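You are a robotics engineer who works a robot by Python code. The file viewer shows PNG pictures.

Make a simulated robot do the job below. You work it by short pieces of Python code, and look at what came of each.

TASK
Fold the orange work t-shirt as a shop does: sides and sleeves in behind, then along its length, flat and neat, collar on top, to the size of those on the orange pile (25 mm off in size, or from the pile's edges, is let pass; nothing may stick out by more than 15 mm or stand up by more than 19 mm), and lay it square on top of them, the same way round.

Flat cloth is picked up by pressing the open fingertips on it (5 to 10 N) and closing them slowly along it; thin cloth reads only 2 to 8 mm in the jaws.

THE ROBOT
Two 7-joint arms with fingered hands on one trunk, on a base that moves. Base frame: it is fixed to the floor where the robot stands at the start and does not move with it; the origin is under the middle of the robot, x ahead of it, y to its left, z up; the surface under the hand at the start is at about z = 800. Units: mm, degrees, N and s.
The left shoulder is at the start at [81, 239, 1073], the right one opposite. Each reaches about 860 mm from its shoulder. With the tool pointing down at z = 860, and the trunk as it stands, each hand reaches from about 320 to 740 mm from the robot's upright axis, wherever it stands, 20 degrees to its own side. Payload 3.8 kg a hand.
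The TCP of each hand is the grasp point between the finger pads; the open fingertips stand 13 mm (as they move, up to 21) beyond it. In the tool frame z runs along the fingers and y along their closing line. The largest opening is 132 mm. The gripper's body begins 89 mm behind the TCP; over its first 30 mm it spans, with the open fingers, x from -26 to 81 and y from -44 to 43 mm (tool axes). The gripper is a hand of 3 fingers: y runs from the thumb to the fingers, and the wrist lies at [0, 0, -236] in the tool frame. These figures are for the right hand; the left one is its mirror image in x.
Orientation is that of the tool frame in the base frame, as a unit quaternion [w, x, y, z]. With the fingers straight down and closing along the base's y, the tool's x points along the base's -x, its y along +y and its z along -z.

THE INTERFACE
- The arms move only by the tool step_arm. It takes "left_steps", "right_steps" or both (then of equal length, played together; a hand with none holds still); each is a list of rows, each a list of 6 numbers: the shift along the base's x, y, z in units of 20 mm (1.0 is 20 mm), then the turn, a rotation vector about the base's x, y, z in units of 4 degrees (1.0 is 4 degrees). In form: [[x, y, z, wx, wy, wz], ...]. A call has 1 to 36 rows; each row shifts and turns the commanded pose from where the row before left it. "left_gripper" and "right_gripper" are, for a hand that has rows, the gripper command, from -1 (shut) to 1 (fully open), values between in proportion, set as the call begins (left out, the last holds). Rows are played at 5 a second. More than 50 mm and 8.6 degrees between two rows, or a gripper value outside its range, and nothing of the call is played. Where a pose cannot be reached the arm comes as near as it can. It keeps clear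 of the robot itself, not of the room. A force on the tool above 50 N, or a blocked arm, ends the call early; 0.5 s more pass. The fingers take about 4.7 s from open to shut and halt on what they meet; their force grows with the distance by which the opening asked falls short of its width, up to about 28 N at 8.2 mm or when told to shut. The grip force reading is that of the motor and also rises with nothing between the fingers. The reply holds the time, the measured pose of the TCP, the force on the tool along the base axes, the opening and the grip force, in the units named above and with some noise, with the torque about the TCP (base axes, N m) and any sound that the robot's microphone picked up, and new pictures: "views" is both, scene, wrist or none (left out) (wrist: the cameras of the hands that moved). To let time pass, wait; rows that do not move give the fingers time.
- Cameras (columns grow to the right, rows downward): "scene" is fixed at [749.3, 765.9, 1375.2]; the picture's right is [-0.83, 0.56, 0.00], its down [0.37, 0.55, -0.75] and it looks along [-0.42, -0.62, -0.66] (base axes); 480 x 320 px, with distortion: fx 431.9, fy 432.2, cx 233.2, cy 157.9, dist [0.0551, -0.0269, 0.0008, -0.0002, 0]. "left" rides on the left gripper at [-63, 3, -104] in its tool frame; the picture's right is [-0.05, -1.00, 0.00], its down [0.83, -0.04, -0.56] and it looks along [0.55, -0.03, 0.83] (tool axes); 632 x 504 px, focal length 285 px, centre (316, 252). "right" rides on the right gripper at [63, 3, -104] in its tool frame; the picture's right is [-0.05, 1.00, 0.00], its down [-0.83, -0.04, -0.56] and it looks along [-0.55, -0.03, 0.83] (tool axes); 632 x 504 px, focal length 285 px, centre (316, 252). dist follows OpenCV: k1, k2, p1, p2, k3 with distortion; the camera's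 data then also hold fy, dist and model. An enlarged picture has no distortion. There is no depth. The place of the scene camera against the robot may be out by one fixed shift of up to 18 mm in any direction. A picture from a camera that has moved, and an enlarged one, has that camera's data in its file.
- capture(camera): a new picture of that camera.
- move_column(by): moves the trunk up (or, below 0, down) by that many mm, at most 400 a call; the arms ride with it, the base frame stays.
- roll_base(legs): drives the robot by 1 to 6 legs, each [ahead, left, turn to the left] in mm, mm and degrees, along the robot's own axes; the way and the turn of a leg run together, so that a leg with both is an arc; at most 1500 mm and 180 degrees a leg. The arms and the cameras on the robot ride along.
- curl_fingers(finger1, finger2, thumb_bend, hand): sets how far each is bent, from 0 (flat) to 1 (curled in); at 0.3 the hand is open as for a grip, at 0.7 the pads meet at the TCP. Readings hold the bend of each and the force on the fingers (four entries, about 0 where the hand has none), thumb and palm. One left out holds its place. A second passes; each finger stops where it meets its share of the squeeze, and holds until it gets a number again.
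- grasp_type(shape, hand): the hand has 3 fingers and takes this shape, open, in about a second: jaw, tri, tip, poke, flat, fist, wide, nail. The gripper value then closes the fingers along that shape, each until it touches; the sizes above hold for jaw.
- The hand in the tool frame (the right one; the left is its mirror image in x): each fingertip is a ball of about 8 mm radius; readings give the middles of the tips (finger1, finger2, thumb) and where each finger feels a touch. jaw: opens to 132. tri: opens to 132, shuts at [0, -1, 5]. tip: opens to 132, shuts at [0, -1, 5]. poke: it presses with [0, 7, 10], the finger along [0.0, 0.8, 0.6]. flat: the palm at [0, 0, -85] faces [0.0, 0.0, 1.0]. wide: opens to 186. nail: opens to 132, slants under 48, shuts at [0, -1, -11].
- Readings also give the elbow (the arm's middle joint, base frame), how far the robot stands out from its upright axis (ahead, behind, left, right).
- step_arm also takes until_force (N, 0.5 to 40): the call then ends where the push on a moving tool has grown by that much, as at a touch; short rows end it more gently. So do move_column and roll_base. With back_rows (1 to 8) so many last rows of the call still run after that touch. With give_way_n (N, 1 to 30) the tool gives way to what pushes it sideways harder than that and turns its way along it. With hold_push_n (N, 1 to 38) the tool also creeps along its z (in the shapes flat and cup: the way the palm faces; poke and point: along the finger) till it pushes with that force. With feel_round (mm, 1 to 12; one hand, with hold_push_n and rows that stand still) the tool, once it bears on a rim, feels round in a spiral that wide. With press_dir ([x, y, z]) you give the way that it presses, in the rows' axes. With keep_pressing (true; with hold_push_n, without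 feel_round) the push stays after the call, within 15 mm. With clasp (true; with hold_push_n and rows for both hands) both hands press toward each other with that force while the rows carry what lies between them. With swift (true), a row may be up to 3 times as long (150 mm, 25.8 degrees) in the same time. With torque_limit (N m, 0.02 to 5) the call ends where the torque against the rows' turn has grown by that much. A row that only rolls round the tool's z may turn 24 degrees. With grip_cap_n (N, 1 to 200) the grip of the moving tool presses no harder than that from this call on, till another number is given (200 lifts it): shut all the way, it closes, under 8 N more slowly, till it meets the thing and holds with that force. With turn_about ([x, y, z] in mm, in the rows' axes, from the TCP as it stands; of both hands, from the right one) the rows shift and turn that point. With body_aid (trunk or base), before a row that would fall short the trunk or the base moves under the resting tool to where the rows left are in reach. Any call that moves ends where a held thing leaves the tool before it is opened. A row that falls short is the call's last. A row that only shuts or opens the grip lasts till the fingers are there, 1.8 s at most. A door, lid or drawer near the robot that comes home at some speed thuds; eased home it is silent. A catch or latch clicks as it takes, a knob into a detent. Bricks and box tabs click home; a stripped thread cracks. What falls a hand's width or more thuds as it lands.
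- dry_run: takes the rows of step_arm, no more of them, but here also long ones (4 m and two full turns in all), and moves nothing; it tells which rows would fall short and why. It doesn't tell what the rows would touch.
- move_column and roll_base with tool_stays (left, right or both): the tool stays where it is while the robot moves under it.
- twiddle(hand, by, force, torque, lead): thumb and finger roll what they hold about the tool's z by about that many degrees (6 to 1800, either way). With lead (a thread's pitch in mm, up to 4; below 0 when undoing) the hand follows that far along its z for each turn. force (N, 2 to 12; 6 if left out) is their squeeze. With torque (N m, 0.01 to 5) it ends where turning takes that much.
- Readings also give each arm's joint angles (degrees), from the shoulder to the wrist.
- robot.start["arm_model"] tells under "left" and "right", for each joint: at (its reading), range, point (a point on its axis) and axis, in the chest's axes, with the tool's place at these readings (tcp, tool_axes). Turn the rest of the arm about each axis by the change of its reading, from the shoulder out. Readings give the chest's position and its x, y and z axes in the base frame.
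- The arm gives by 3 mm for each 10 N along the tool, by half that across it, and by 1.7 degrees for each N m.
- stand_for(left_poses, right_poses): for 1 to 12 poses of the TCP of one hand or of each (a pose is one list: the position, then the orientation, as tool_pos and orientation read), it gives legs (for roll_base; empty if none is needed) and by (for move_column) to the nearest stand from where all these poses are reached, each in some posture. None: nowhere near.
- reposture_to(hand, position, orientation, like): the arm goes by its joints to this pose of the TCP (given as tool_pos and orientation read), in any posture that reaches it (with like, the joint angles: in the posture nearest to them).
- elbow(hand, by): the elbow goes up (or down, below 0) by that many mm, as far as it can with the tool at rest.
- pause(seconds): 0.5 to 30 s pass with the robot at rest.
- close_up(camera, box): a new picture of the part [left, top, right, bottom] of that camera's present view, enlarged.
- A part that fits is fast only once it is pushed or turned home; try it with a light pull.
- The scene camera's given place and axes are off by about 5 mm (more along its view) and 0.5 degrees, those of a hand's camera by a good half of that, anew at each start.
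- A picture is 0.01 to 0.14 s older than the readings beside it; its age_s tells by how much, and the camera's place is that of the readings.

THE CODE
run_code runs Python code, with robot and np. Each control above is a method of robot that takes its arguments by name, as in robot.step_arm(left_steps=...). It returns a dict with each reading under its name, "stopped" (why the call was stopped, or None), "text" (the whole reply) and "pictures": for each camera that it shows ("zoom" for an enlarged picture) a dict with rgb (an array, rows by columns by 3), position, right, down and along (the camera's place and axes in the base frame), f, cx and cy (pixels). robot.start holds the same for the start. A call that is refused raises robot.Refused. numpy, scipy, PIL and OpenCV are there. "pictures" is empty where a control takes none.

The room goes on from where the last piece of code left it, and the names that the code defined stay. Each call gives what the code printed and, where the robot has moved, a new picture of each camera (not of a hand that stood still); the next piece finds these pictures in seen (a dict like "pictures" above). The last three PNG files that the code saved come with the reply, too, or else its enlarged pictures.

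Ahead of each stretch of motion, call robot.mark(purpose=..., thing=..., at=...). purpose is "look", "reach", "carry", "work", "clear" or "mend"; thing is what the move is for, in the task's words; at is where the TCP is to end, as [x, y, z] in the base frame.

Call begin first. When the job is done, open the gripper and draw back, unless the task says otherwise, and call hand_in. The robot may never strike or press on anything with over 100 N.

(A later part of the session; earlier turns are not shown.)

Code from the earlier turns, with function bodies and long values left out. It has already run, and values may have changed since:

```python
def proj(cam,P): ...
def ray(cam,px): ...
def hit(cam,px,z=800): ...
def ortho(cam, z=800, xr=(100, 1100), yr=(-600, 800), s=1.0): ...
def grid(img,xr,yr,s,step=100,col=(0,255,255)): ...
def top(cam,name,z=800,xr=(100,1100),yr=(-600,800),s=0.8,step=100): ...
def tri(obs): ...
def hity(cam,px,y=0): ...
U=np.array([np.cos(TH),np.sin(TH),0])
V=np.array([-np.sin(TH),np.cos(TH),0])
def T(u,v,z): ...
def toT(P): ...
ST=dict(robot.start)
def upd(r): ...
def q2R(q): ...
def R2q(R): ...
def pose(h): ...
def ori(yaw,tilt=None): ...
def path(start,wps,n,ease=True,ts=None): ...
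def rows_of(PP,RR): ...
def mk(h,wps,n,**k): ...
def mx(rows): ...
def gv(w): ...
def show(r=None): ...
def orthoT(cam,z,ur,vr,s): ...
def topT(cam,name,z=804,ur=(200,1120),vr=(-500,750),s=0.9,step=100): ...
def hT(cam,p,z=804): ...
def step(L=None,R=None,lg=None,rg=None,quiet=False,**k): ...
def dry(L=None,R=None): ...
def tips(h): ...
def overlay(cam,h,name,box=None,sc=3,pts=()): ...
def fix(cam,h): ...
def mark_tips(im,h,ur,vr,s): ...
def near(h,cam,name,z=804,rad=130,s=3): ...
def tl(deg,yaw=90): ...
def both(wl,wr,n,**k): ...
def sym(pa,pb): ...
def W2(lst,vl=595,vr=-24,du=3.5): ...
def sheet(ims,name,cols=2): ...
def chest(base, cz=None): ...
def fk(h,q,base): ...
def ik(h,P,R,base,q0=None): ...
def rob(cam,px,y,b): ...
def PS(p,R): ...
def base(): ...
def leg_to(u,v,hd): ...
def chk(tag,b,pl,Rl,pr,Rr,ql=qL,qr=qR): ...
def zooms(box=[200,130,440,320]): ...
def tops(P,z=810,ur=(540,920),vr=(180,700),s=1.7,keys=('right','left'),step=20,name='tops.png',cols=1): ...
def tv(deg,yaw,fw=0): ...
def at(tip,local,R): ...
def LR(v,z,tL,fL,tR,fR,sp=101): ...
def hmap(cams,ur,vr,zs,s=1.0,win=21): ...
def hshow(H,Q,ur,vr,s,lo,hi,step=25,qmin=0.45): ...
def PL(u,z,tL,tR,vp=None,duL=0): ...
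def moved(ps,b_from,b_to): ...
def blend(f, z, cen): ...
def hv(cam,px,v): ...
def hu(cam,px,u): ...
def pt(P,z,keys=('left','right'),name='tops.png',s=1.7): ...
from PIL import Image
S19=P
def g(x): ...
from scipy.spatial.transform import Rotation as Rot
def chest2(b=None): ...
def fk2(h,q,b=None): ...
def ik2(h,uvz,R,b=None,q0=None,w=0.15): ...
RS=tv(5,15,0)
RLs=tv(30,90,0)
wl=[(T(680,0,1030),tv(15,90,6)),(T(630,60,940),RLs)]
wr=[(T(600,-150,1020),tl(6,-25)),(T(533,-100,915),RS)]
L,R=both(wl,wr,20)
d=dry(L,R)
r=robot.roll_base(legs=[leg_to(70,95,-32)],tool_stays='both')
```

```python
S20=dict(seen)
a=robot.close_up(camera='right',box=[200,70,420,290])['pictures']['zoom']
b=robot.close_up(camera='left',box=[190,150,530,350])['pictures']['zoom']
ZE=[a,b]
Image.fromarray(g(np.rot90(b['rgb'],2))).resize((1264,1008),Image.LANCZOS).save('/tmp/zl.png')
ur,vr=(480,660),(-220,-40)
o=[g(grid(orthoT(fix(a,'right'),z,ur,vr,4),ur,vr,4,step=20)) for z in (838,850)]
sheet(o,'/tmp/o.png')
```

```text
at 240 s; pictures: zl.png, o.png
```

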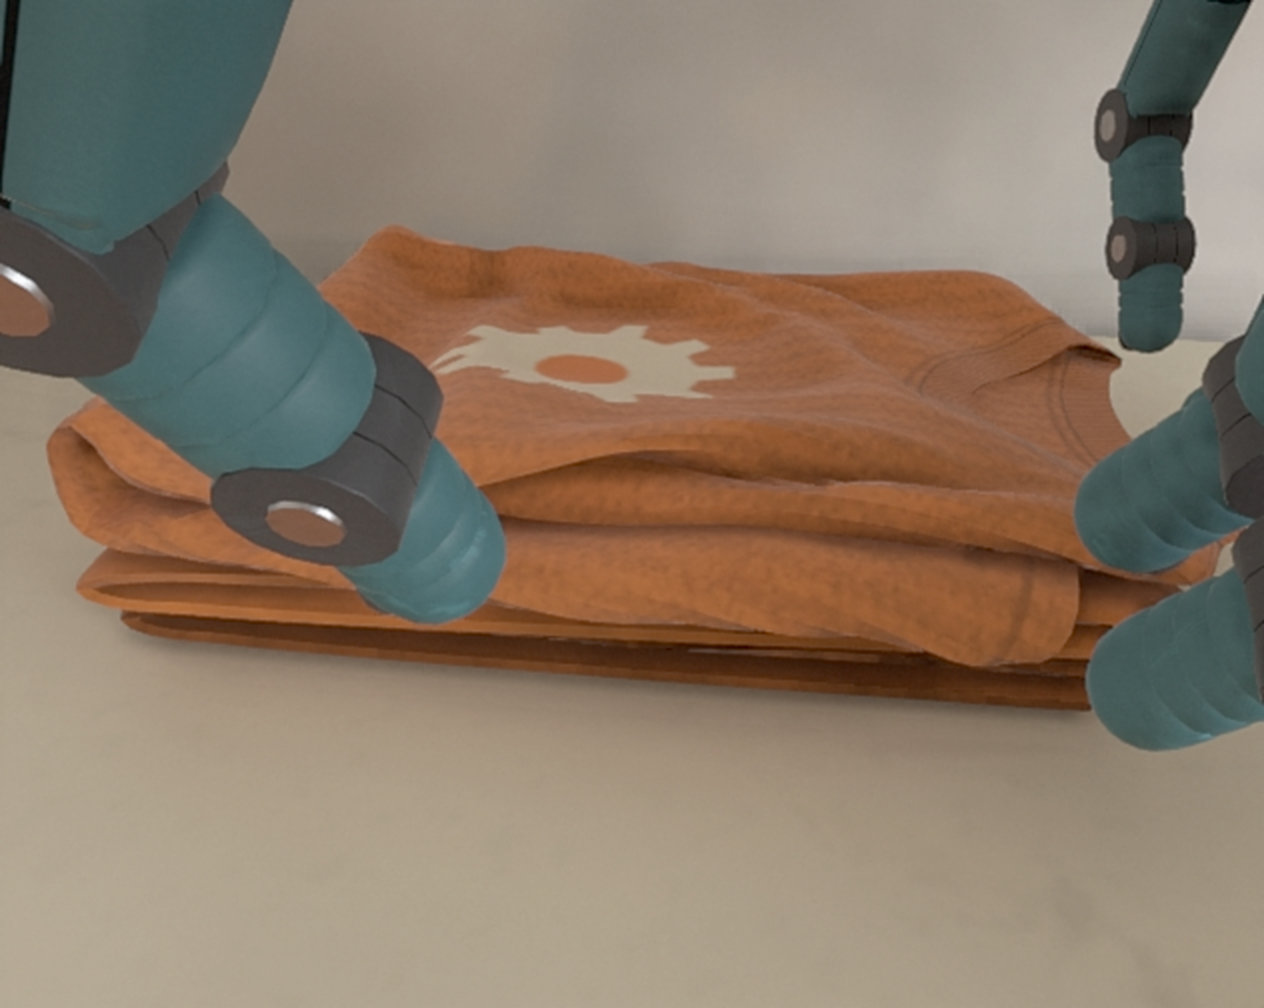

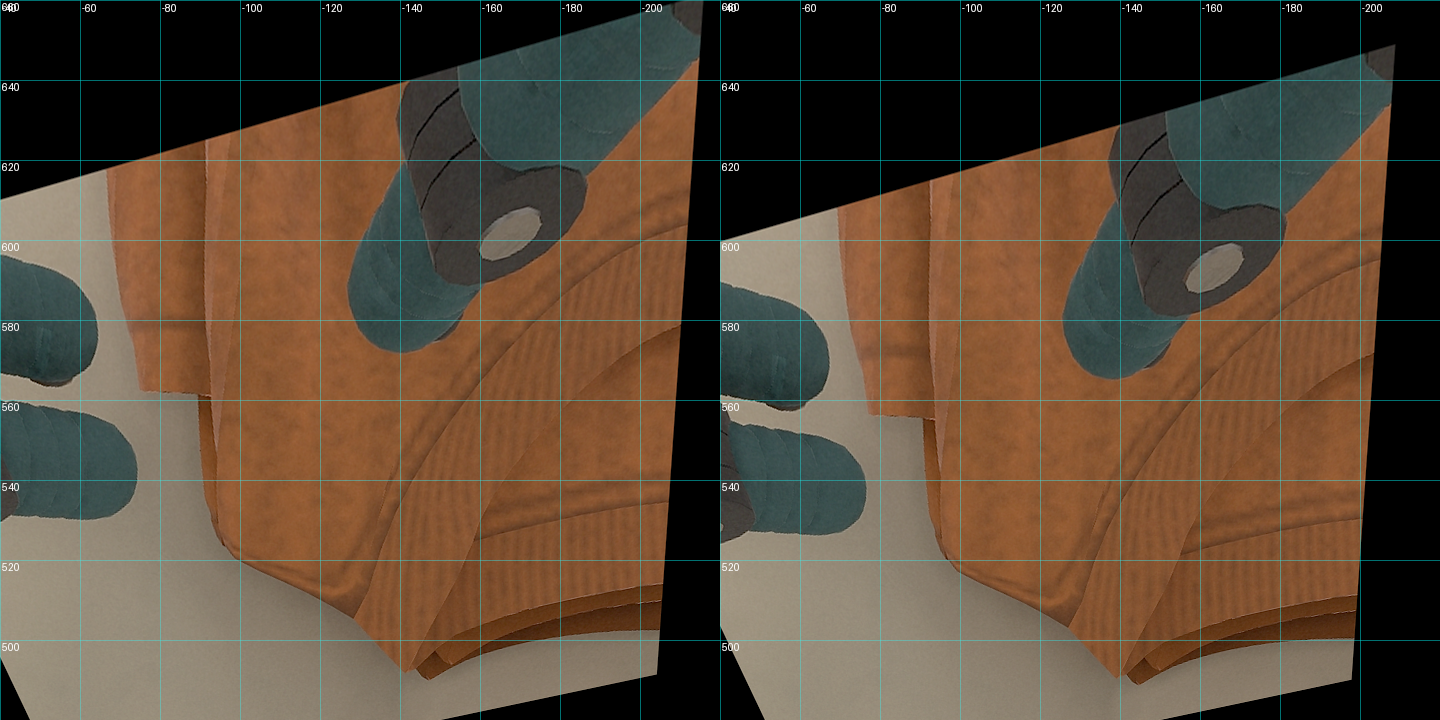

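```python
zl=ZE[1]
def zpx(x,y): return (631-x/2,503-y/2)
print('far right corner',tri([(zl,zpx(395,229)),(fix(S20['right'],'right'),(62,415)),(S19['left'],(360,317))]))
print('gear',tri([(zl,zpx(581,369)),(S19['left'],(277,247))]))
P_,e=tri([(zl,zpx(395,229)),(S19['left'],(360,317))]); print(toT(P_),e)
P_,e=tri([(zl,zpx(581,369)),(S19['left'],(277,247))]); print(toT(P_),e)
robot.mark(purpose='mend',thing='left shoulder of the orange t-shirt',at=[float(x) for x in T(528,-94,858)])
R=mk('right',[(T(528,-94,876),RS)],6)
step(None,R)
r=step(None,[[0,0,-0.15,0,0,0]]*11,until_force=2.5)
print([toT(t).round(1) for t in tips('right')])
```

```text
far right corner (array([ 894.2, -166.3,  883.1]), [9.0, 7.0, 9.2])
gear (array([761. , -81.7, 855.5]), [6.6, 6.6])
[ 849.22919244 -345.47294931  881.5       ] [8.0, 8.0]
[ 731.23221059 -226.04279284  855.5       ] [6.6, 6.6]
t 241.8 stopped None
left uvz [630.8  59.4 940. ] F [-0.  -0.6  0.8] w 69.3 gf 0.1 ff [0.0, 0.0, 0.1, 0.1, 0.1, 0.0] J [94.2, 102.1, -63.3, 117.2, -66.1, 57.8, 68.1]
right uvz [527.6 -94.3 875.6] F [ 0.3 -0.1  0. ] w 37.8 gf 0.0 ff [0.0, 0.0, 0.0, 0.0, 0.1, 0.0] J [117.5, 22.8, -73.3, 80.1, 88.2, -95.5, -54.7]
t 244.3 stopped stopped in row 10 (right hand): the force on the tool changed by as much as was asked; the commanded pose now lies on the row's line, as far along as the tool got
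left uvz [630.6  59.4 939.9] F [ 0.1 -0.5  0.8] w 69.3 gf 0.2 ff [0.0, 0.0, 0.0, 0.0, 0.0, 0.0] J [94.1, 102.1, -63.3, 117.2, -66.1, 57.8, 68.1]
right uvz [527.8 -94.3 853.5] F [ 0.4 -0.1  1.3] w 38.2 gf 0.0 ff [0.0, 0.0, 0.0, 0.1, 0.0, 0.0] J [115.6, 22.2, -74.4, 80.0, 86.3, -94.0, -54.6]
[array([509. , -71.7, 845.3]), array([532.1, -65.1, 845.6]), array([ 534.5, -122. ,  852.3])]
at 244 s; pictures: scene, right
```

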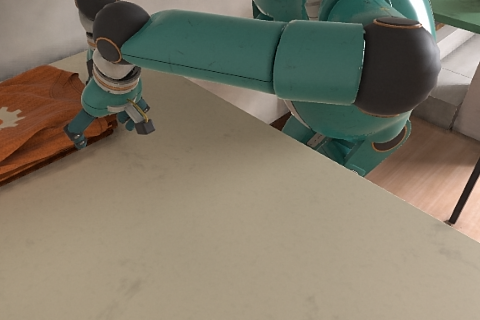

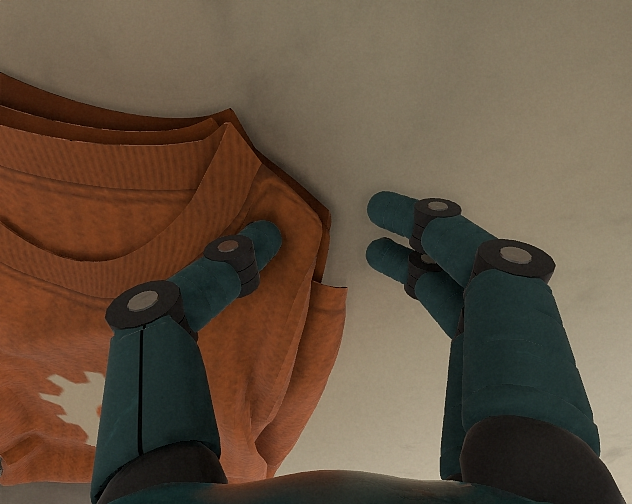

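```python
a=robot.close_up(camera='right',box=[200,120,460,330])['pictures']['zoom']
b=robot.close_up(camera='left',box=[150,170,330,310])['pictures']['zoom']
sheet([g(np.rot90(a['rgb'],2)),g(np.rot90(b['rgb'],2))],'/tmp/o.png')
```

```text
at 244 s; pictures: o.png
```

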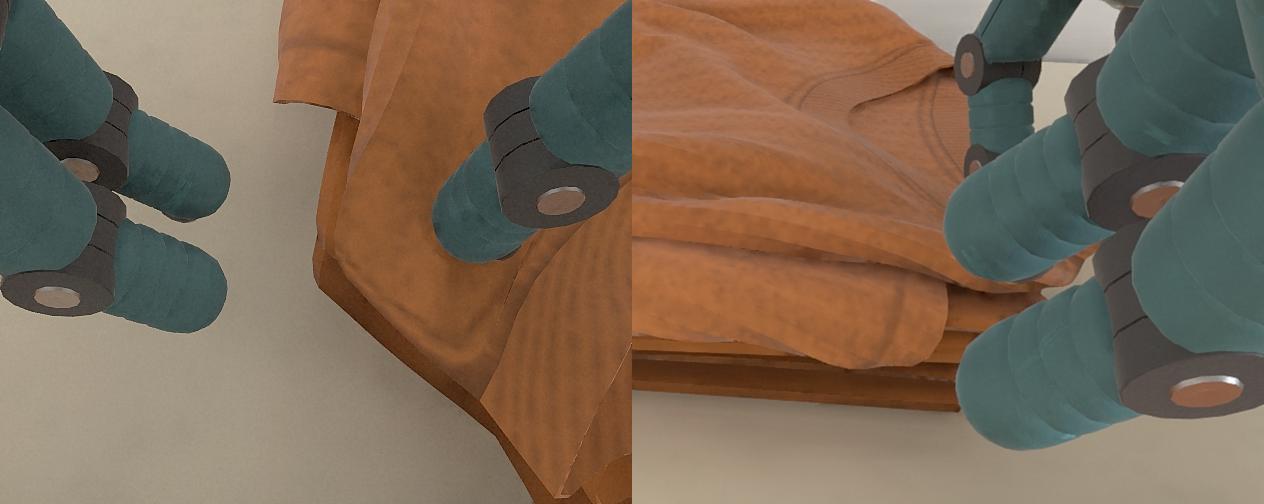

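```python
y=RS.apply([0,1,0]); y[2]=0; y/=np.linalg.norm(y)
rows=[[0]*6]+[list(-y*2/20)+[0,0,0]]*7+[[0]*6]*3
rows=[[float(x) for x in r_] for r_ in rows]
r=step(None,rows,rg=0,hold_push_n=3)
print([toT(t).round(1) for t in tips('right')])
p,_=pose('right'); q=toT(p)
robot.mark(purpose='mend',thing='left shoulder of the orange t-shirt',at=[float(x) for x in T(q[0]+2,q[1]-8,q[2]+35)])
r=step(None,mk('right',[(T(q[0]+2,q[1]-8,q[2]+35),RS)],6))
b=robot.close_up(camera='left',box=[150,170,430,390])['pictures']['zoom']
```

```text
t 249.2 stopped None
left uvz [630.6  59.5 940.1] F [ 0.1 -0.7  0.8] w 69.3 gf 0.1 ff [0.0, 0.0, 0.0, 0.0, 0.0, 0.0] J [94.2, 102.1, -63.3, 117.2, -66.1, 57.8, 68.1]
right uvz [ 531.2 -107.3  854.1] F [-0.9  1.3  2.4] w 0.4 gf 27.8 ff [0.0, 0.0, 0.0, 0.0, 0.1, 0.0] J [115.1, 23.4, -74.2, 79.5, 86.2, -93.9, -56.4]
[array([ 519.7, -113.5,  851.1]), array([ 542.4, -103.3,  850.2]), array([ 533.8, -120.5,  852.3])]
t 251.1 stopped None
left uvz [630.8  59.4 940. ] F [ 0.2 -0.6  1. ] w 69.3 gf 0.0 ff [0.0, 0.0, 0.0, 0.0, 0.0, 0.0] J [94.2, 102.1, -63.3, 117.2, -66.1, 57.8, 68.1]
right uvz [ 533.4 -116.   888.3] F [ 0.1 -0.2 -0.3] w 0.2 gf 28.0 ff [0.1, 0.1, 0.0, 0.0, 0.0, 0.0] J [117.6, 24.8, -71.9, 78.9, 88.2, -96.8, -58.4]
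at 251 s; pictures: scene, right, 294_zoom.png
```

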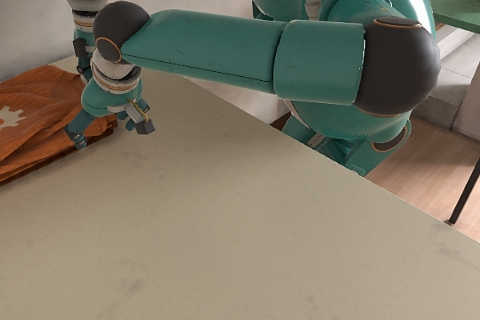

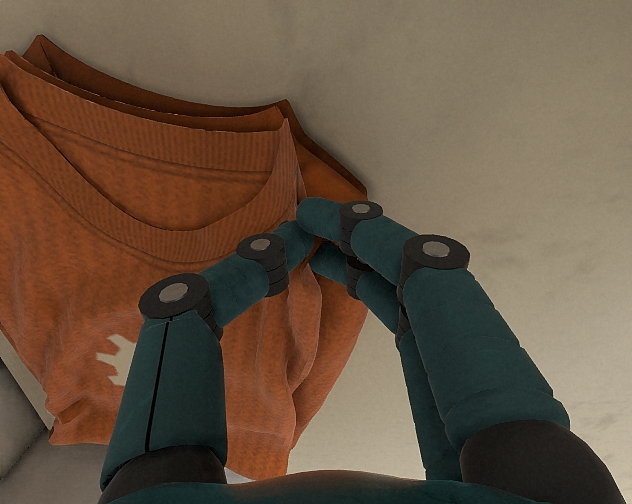

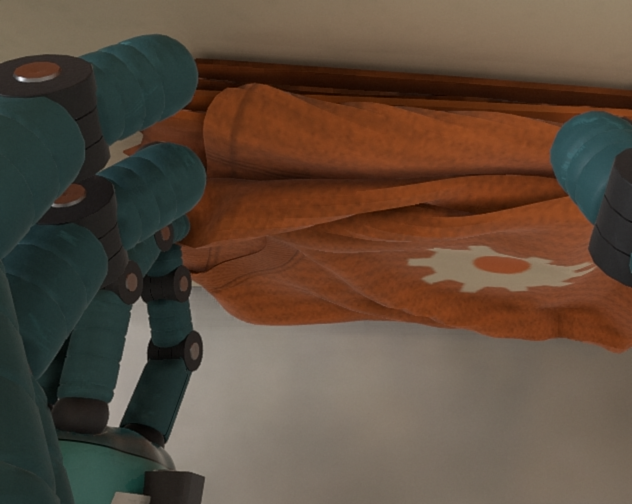

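```python
a=robot.close_up(camera='right',box=[230,130,420,330])['pictures']['zoom']
b=robot.close_up(camera='left',box=[200,190,320,320])['pictures']['zoom']
c=robot.close_up(camera='scene',box=[40,50,150,160])['pictures']['zoom']
sheet([g(np.rot90(a['rgb'],2)),g(np.rot90(b['rgb'],2))],'/tmp/o.png')
Image.fromarray(g(c['rgb'])).resize((960,640)).save('/tmp/s.png')
```

```text
at 251 s; pictures: o.png, s.png
```

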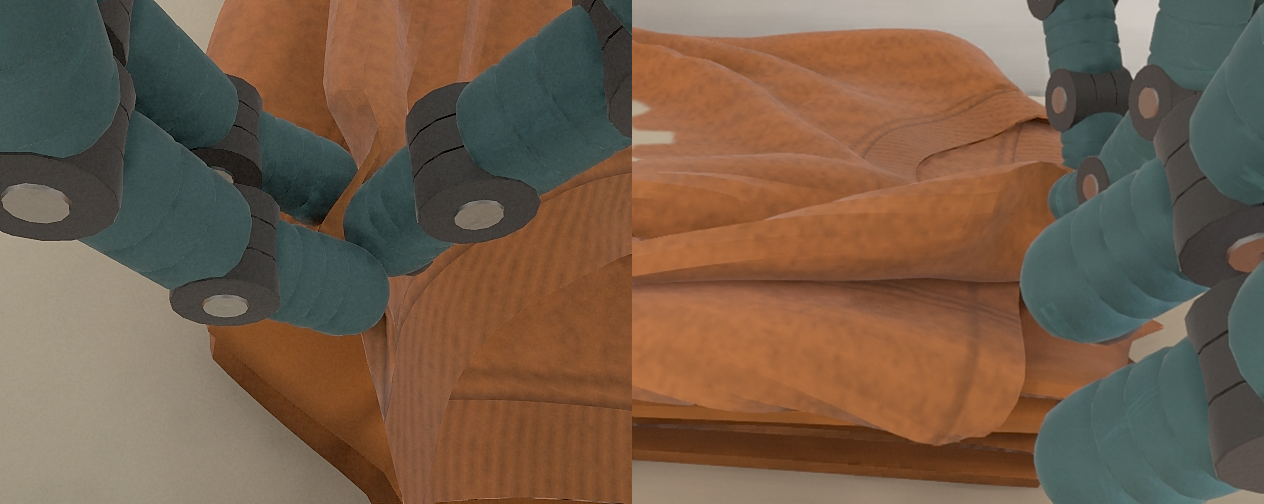

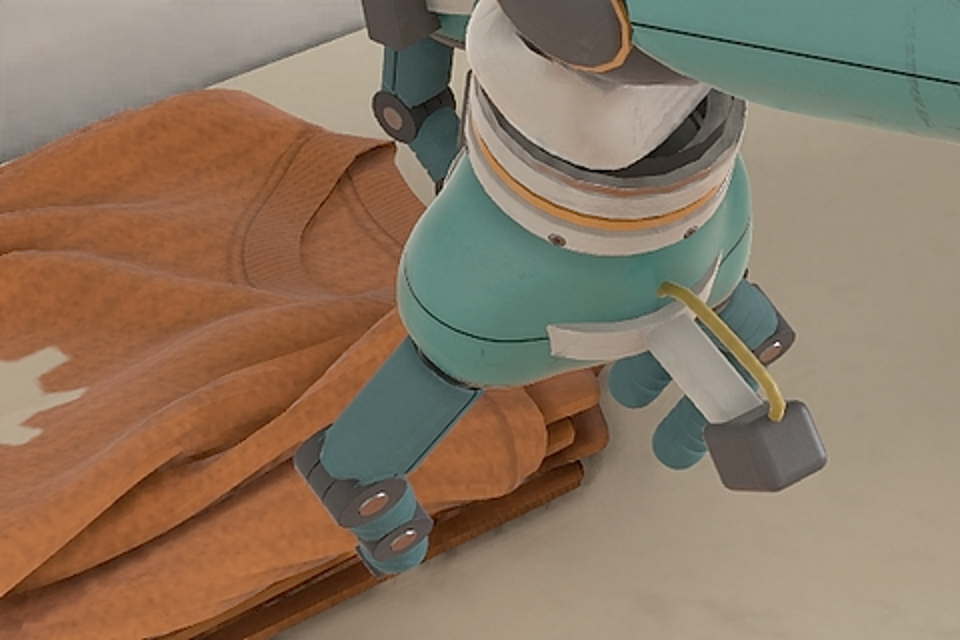

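```python
RS2=tv(-8,15,5)
robot.mark(purpose='mend',thing='left shoulder of the orange t-shirt',at=[float(x) for x in T(596,-226,992)])
R=mk('right',[(T(549,-138,925),tv(2,15,1)),(T(573,-181,973),tv(-3,15,3)),(T(596,-226,992),RS2)],14)
print(dry(None,R))
r=step(None,R); print(toT(ST['right_elbow']))
b=robot.close_up(camera='left',box=[170,170,470,410])['pictures']['zoom']
c=robot.close_up(camera='scene',box=[0,30,150,190])['pictures']['zoom']
Image.fromarray(g(np.rot90(b['rgb'],2))).resize((1264,1008),Image.LANCZOS).save('/tmp/zl.png')
Image.fromarray(g(c['rgb'])).resize((960,640),Image.LANCZOS).save('/tmp/s.png')
```

```text
every row is in reach
t 254.4 stopped None
left uvz [630.8  59.4 939.6] F [-0.  -0.7  0.8] w 69.3 gf 0.1 ff [0.0, 0.1, 0.0, 0.0, 0.0, 0.0] J [94.2, 102.1, -63.3, 117.2, -66.1, 57.8, 68.1]
right uvz [ 596.  -225.8  991.9] F [ 0.1 -0.3 -0.7] w 0.2 gf 27.8 ff [0.0, 0.1, 0.0, 0.0, 0.0, 0.1] J [122.7, 30.6, -63.3, 51.8, 95.6, -98.6, -87.1]
[ 293.55744205 -312.96716795 1147.        ]
at 255 s; pictures: scene, right, zl.png, s.png
```

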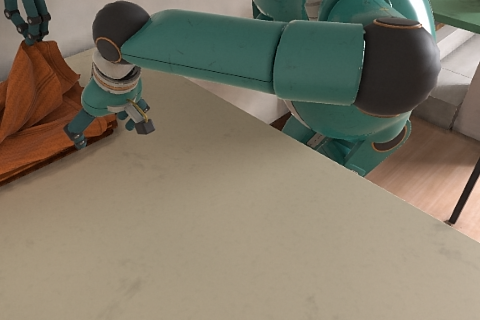

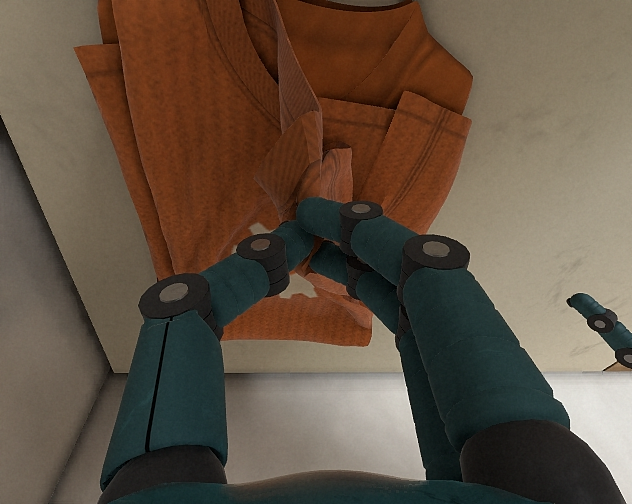

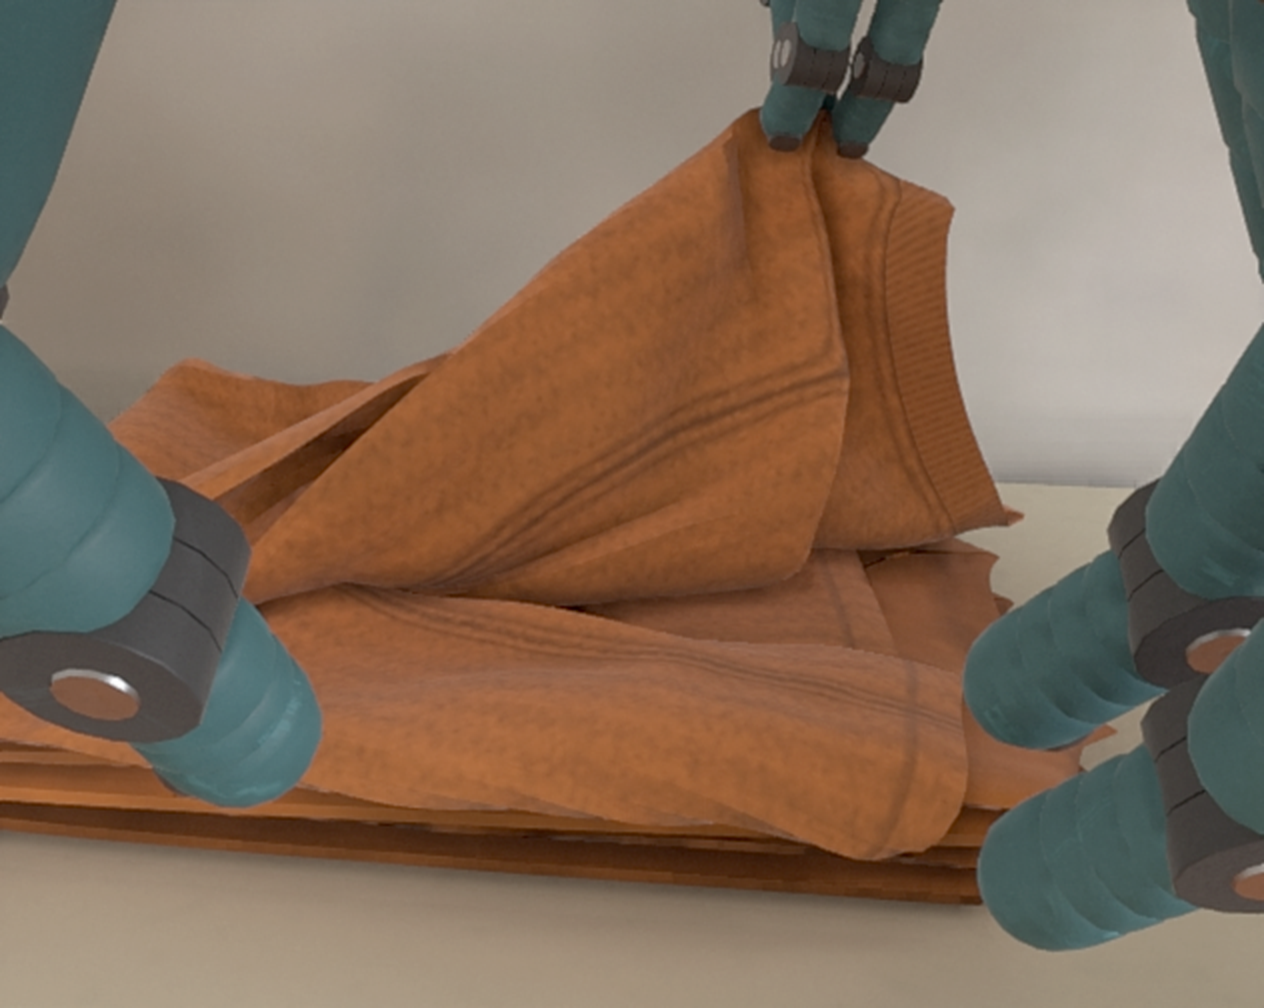

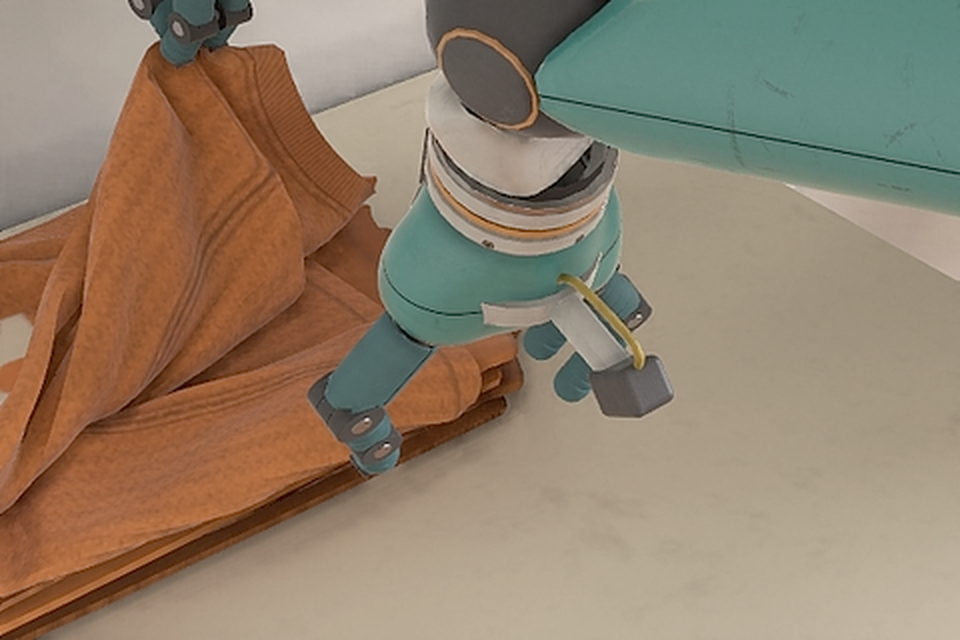

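```python
S21=dict(seen); ZF=[b,c]
a=robot.close_up(camera='right',box=[290,50,500,250])['pictures']['zoom']; ZF.append(a)
ur,vr=(480,800),(-400,-40)
o=[g(grid(orthoT(fix(S21['right'],'right'),845,ur,vr,2.6),ur,vr,2.6,step=20)),g(grid(orthoT(b,845,ur,vr,2.6),ur,vr,2.6,step=20))]
sheet(o,'/tmp/o.png')
Image.fromarray(g(np.rot90(a['rgb'],2))).resize((1264,1008),Image.LANCZOS).save('/tmp/zr.png')
print(toT(a['position']),toT(b['position']))
```

```text
[ 526.1179197  -253.23355735 1088.7       ] [628.14183404 165.37281014 998.7       ]
at 255 s; pictures: o.png, zr.png
```

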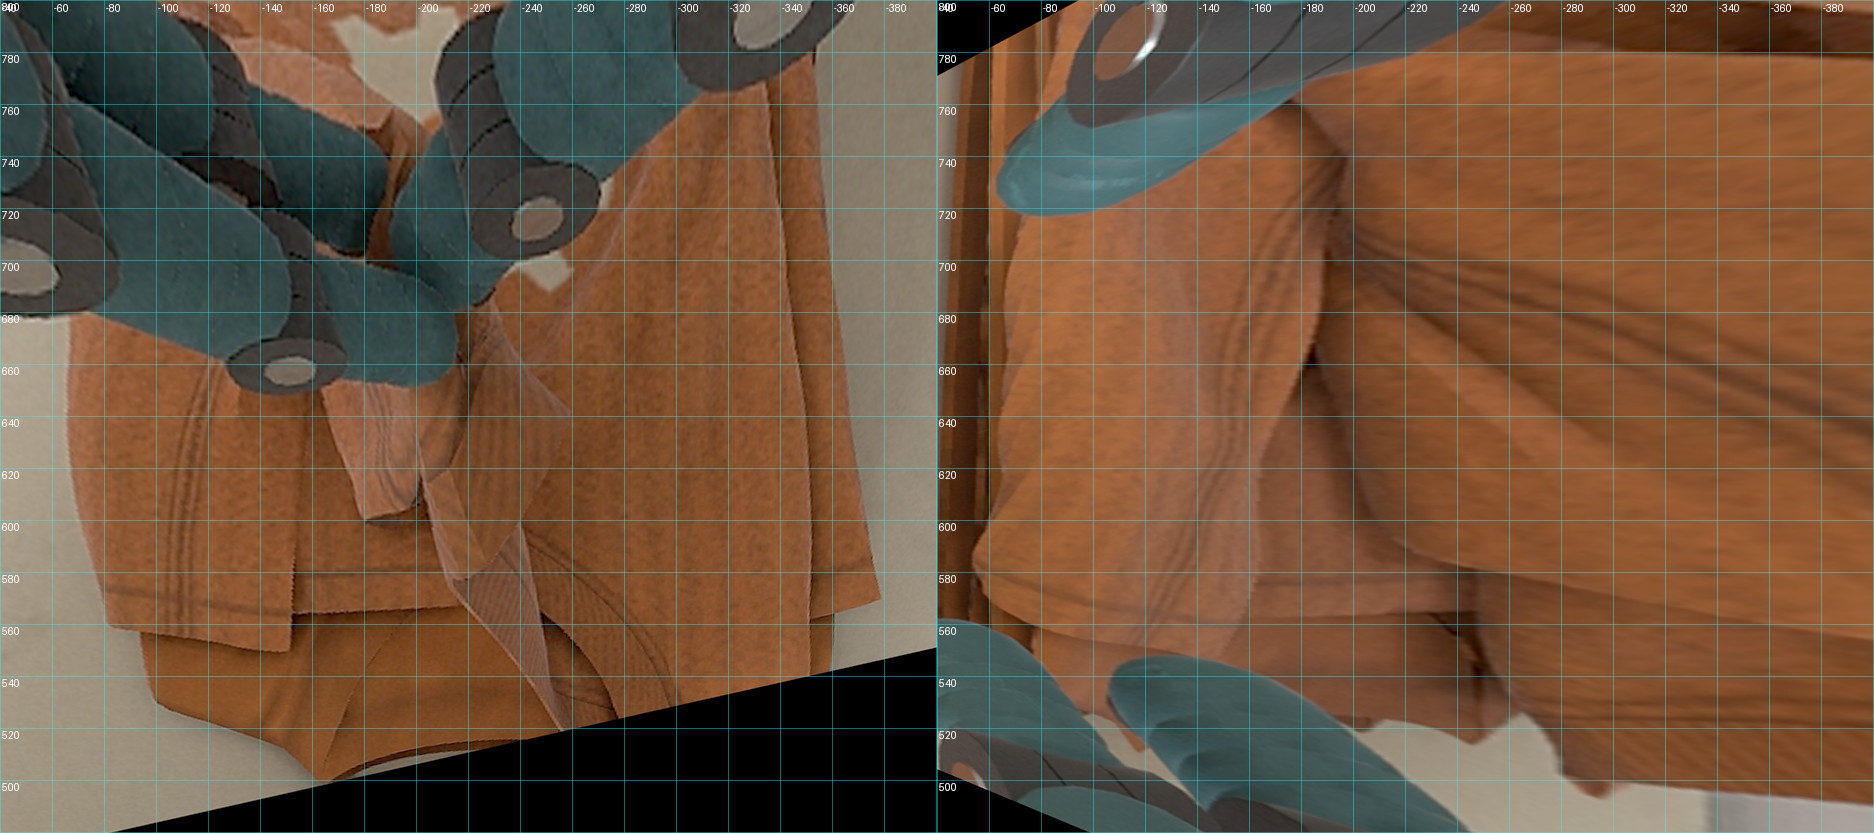

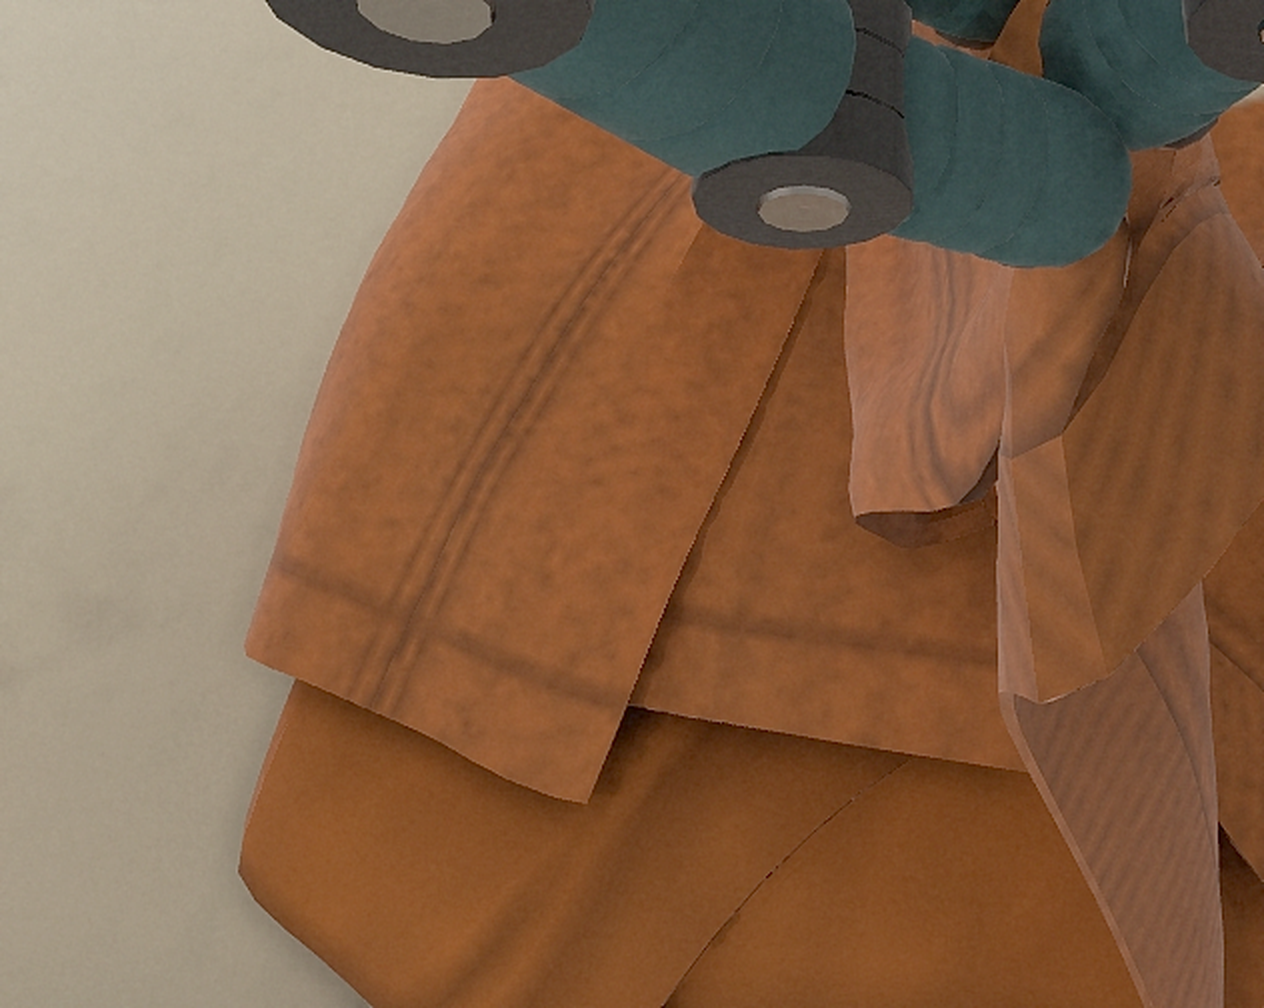

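```python
loc=np.array(ST['left_fingertips'],float); print(loc)
loc90=loc.copy(); loc90[:,1]=np.sign(loc[:,1])*(np.abs(loc[:,1])+10)
for yaw in (90,100,105,110):
  for fw in (-4,-8,-12):
    Rr_=tv(35,yaw,fw); d=[toT(Rr_.apply(x)).round(1) for x in loc90]; print(yaw,fw,d)
```

```text
[[-12.2  41.7   6.4]
 [ 11.8  43.3   5.4]
 [ -0.3 -44.1   3.9]]
90 -4 [array([-52.2,   7.4,  -8.8]), array([-53.3, -11.7,   5.8]), array([53.7, -3.1, -6.9])]
90 -8 [array([-52.6,   8.5,  -5.4]), array([-53. , -10.6,   9.3]), array([ 53.1,  -4.2, -10.4])]
90 -12 [array([-52.6,   9.6,  -2. ]), array([-52.5,  -9.5,  12.8]), array([ 52.2,  -5.3, -13.8])]
100 -4 [array([-53.4,  -0.1,  -3.5]), array([-50.2, -19.2,  10.9]), array([ 52.6,   4.6, -12.2])]
100 -8 [array([-53.5,   1. ,   0. ]), array([-49.8, -18.1,  14.2]), array([ 51.8,   3.5, -15.7])]
100 -12 [array([-53.3,   2.1,   3.5]), array([-49.1, -17.1,  17.4]), array([ 50.7,   2.4, -19. ])]
105 -4 [array([-53.4,  -3.9,  -0.8]), array([-48.1, -22.7,  13.2]), array([ 51.5,   8.4, -14.8])]
105 -8 [array([-53.4,  -2.8,   2.7]), array([-47.6, -21.7,  16.4]), array([ 50.6,   7.3, -18.1])]
105 -12 [array([-53.1,  -1.7,   6.2]), array([-46.9, -20.7,  19.5]), array([ 49.4,   6.3, -21.4])]
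110 -4 [array([-52.9,  -7.7,   1.8]), array([-45.7, -26.2,  15.4]), array([ 50. ,  12.1, -17.3])]
110 -8 [array([-52.8,  -6.6,   5.3]), array([-45.1, -25.2,  18.4]), array([ 49. ,  11.1, -20.5])]
110 -12 [array([-52.5,  -5.5,   8.7]), array([-44.3, -24.3,  21.4]), array([ 47.7,  10. , -23.7])]
at 255 s; pictures: none, as the robot has not moved
```

```python
RK=Rot.from_euler('z',12,degrees=True)*tv(35,90,-5.1)
robot.mark(purpose='mend',thing='lower left flap of the orange t-shirt',at=[float(x) for x in T(651,-122,860)])
L=mk('left',[(T(645,-70,905),RK),(T(651,-120,880),RK)],13)
print(dry(L,None))
step(L,None,lg=90)
print([toT(t).round(1) for t in tips('left')])
b=robot.close_up(camera='right',box=[290,50,560,280])['pictures']['zoom']
```

```text
every row is in reach
t 257.8 stopped None
left uvz [ 651.4 -120.5  880.1] F [ 0.3 -0.5  1. ] w 85.5 gf 0.0 ff [0.0, 0.0, 0.1, 0.0, 0.1, 0.0] J [98.3, 70.8, -69.3, 101.1, -88.1, 51.2, 96.7]
right uvz [ 595.7 -226.   991.4] F [ 0.1 -0.1 -0.3] w 0.2 gf 28.2 ff [0.0, 0.0, 0.1, 0.0, 0.0, 0.1] J [122.4, 30.7, -63.4, 51.9, 95.6, -98.5, -87.1]
[array([ 597.5, -124.3,  872.9]), array([ 602.8, -141.9,  887. ]), array([ 704.7, -113.4,  872.2])]
at 258 s; pictures: scene, left, 307_zoom.png
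```

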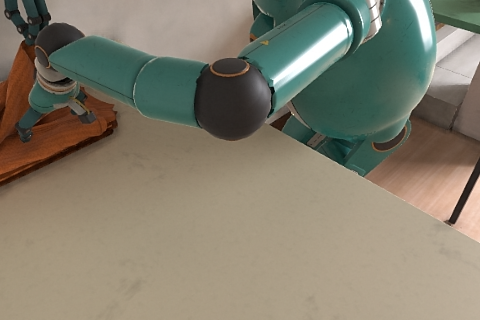

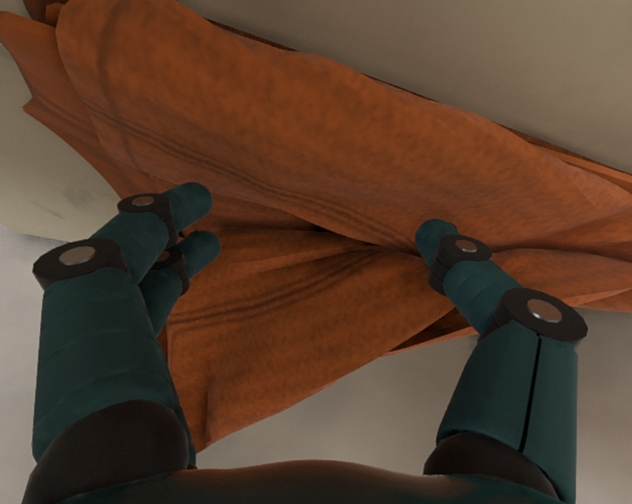

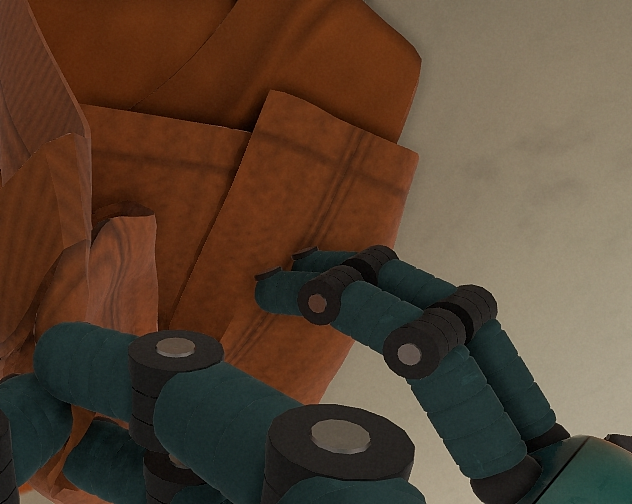

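```python
robot.mark(purpose='mend',thing='lower left flap of the orange t-shirt',at=[float(x) for x in T(651,-155,860)])
def rw(du,dv,dz): 
    d=(np.array(U)*du+np.array(V)*dv+np.array([0,0,dz]))/20
    return [float(d[0]),float(d[1]),float(d[2]),0,0,0]
r=step([rw(0,-0.6,-3)]*9,None,until_force=2.5)
print([toT(t).round(1) for t in tips('left')])
r=step([rw(0,-5,0)]*6,None,hold_push_n=3,press_dir=[0,0,-1])
print([toT(t).round(1) for t in tips('left')])
b=robot.close_up(camera='right',box=[290,50,560,280])['pictures']['zoom']
```

```text
t 260.4 stopped stopped in row 8 (left hand): the force on the tool changed by as much as was asked; the commanded pose now lies on the row's line, as far along as the tool got
left uvz [ 651.  -124.1  862.6] F [ 0.5 -0.4  2.6] w 85.7 gf 0.0 ff [0.0, 0.0, 0.0, 0.0, 0.1, 0.0] J [96.7, 69.5, -69.9, 100.4, -90.0, 49.6, 97.0]
right uvz [ 595.5 -225.7  991.8] F [ 0.  -0.3 -0.1] w 0.2 gf 28.5 ff [0.0, 0.0, 0.0, 0.0, 0.0, 0.1] J [122.4, 30.7, -63.4, 51.9, 95.6, -98.5, -87.1]
[array([ 596.4, -127.1,  856. ]), array([ 602.4, -145.5,  869.4]), array([ 704.3, -116.9,  854.8])]
t 262.0 stopped None
left uvz [ 651.4 -153.1  862.7] F [0.4 1.1 3. ] w 90.5 gf 0.1 ff [0.0, 0.1, 0.1, 0.0, 0.1, 0.0] J [98.5, 64.5, -70.3, 96.1, -91.2, 50.7, 98.0]
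right uvz [ 595.6 -225.7  991.9] F [ 0.  -0.3 -0.2] w 0.2 gf 28.1 ff [0.0, 0.1, 0.0, 0.0, 0.1, 0.0] J [122.5, 30.7, -63.4, 51.9, 95.6, -98.5, -87.1]
[array([ 596.9, -156.2,  856. ]), array([ 602.8, -174.6,  869.4]), array([ 705.2, -145.4,  856.2])]
at 262 s; pictures: scene, left, 311_zoom.png
```

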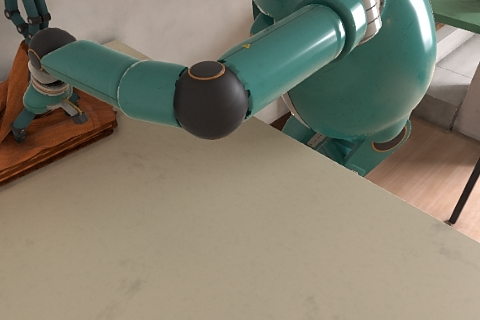

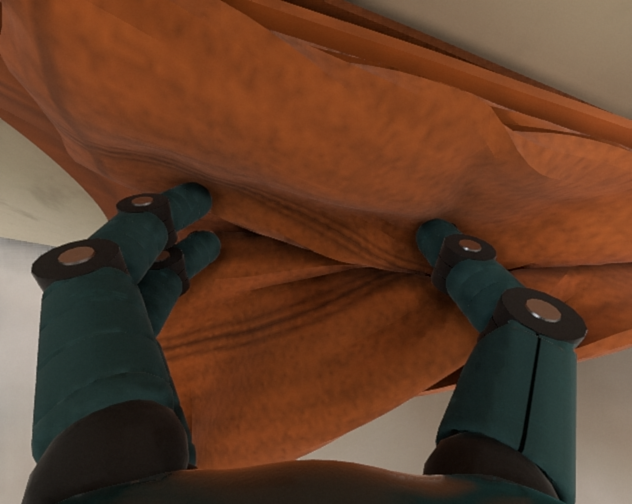

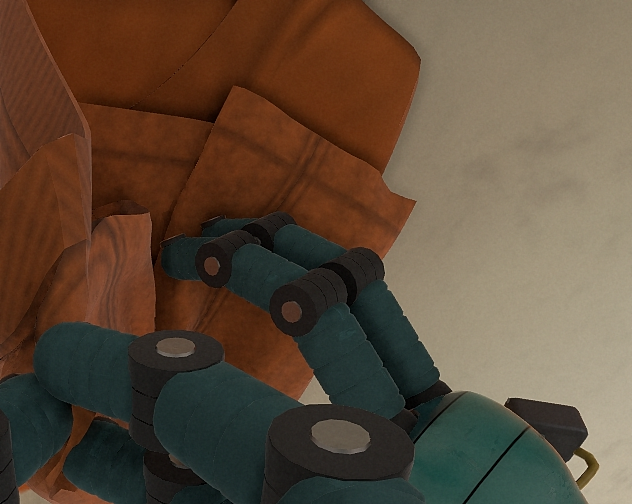

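```python
S22=dict(seen)
c=robot.close_up(camera='scene',box=[0,80,130,190])['pictures']['zoom']
ur,vr=(500,800),(-240,-30)
o=[g(grid(orthoT(fix(b,'right'),845,ur,vr,3),ur,vr,3,step=20)),g(grid(orthoT(S22['left'],842,ur,vr,3),ur,vr,3,step=20))]
sheet(o,'/tmp/o.png')
Image.fromarray(g(c['rgb'])).resize((1200,800),Image.LANCZOS).save('/tmp/s.png')
print(toT(S22['left']['position']))
```

```text
[632.4655658  -44.14020936 912.2       ]
at 263 s; pictures: o.png, s.png
```

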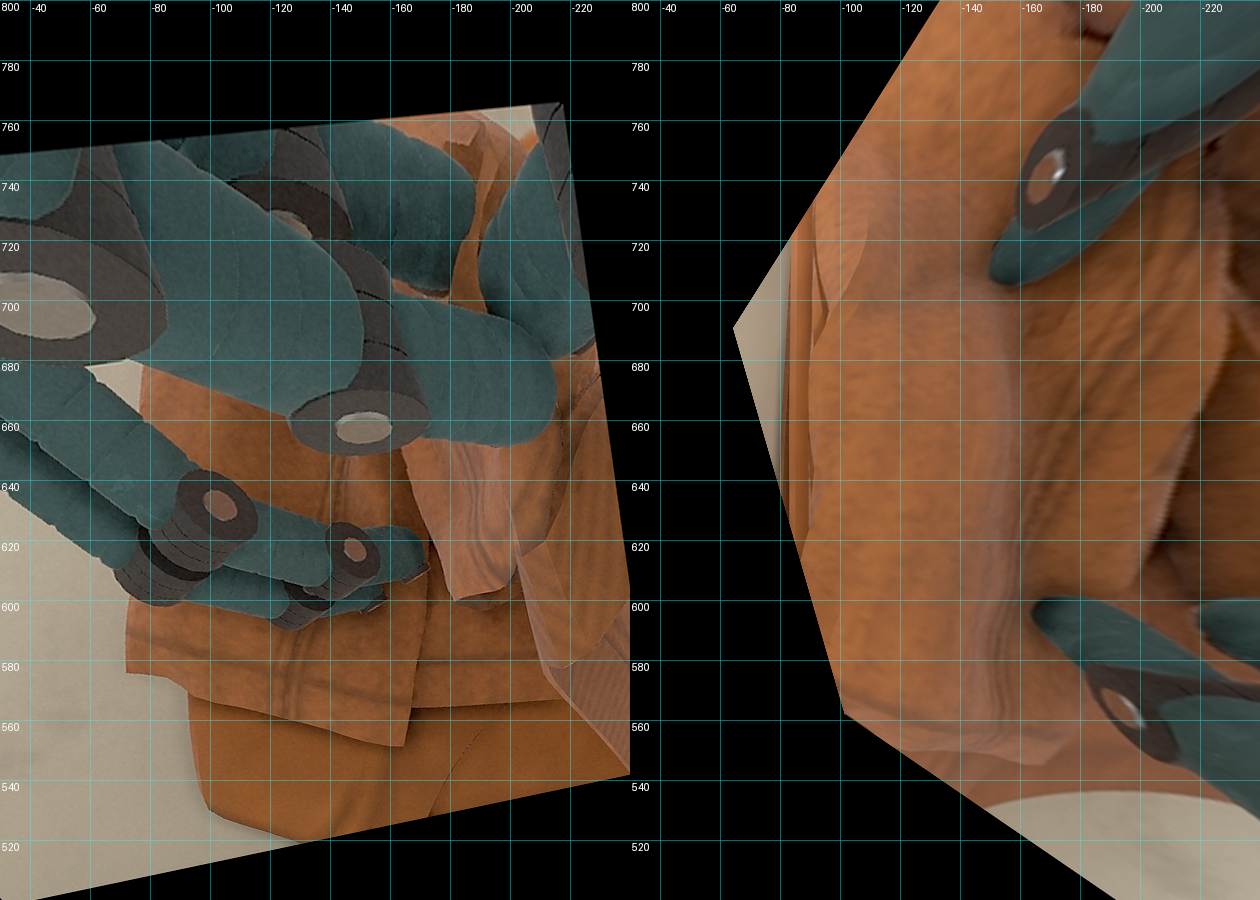

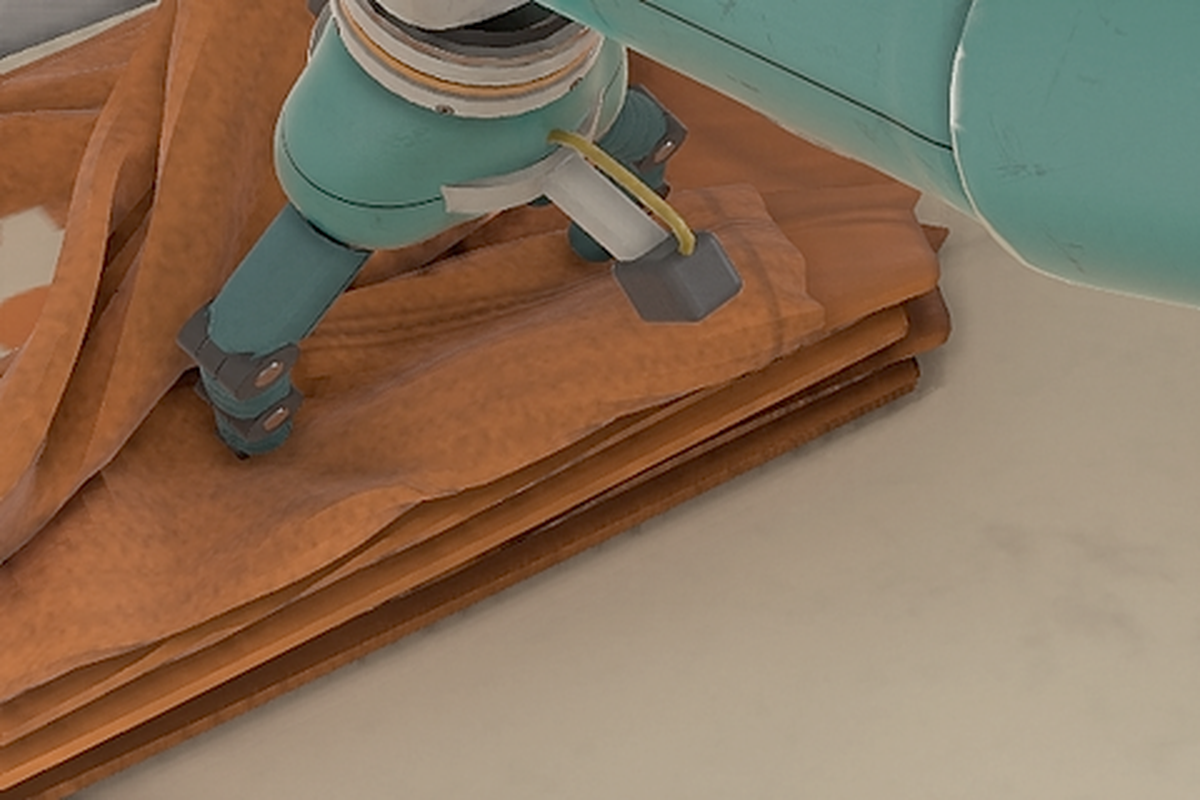

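```python
robot.mark(purpose='mend',thing='lower left flap of the orange t-shirt',at=[float(x) for x in T(649,-180,862)])
r=step([rw(-0.4,-4.4,0)]*6,None,hold_push_n=3,press_dir=[0,0,-1])
print([toT(t).round(1) for t in tips('left')])
b=robot.close_up(camera='right',box=[290,50,560,280])['pictures']['zoom']
c=robot.close_up(camera='scene',box=[0,80,130,190])['pictures']['zoom']
l=robot.capture(camera='left')['pictures']['left']
o=[g(grid(orthoT(fix(b,'right'),850,ur,vr,3),ur,vr,3,step=20)),g(grid(orthoT(l,848,ur,vr,3),ur,vr,3,step=20))]
sheet(o,'/tmp/o.png')
Image.fromarray(g(c['rgb'])).resize((1200,800),Image.LANCZOS).save('/tmp/s.png')
```

```text
t 264.2 stopped None
left uvz [ 648.2 -179.6  862.5] F [0.5 1.4 3.1] w 89.5 gf 0.1 ff [0.0, 0.1, 0.0, 0.1, 0.1, 0.0] J [99.9, 60.1, -70.6, 92.4, -92.4, 51.4, 99.0]
right uvz [ 595.5 -225.6  992. ] F [-0.1 -0.4  0. ] w 0.2 gf 28.2 ff [0.1, 0.1, 0.1, 0.1, 0.0, 0.1] J [122.5, 30.7, -63.4, 51.9, 95.6, -98.5, -87.1]
[array([ 594.6, -183.3,  854.9]), array([ 599.6, -201.1,  869.2]), array([ 701. , -171.4,  854.7])]
at 265 s; pictures: scene, left, o.png, s.png
```

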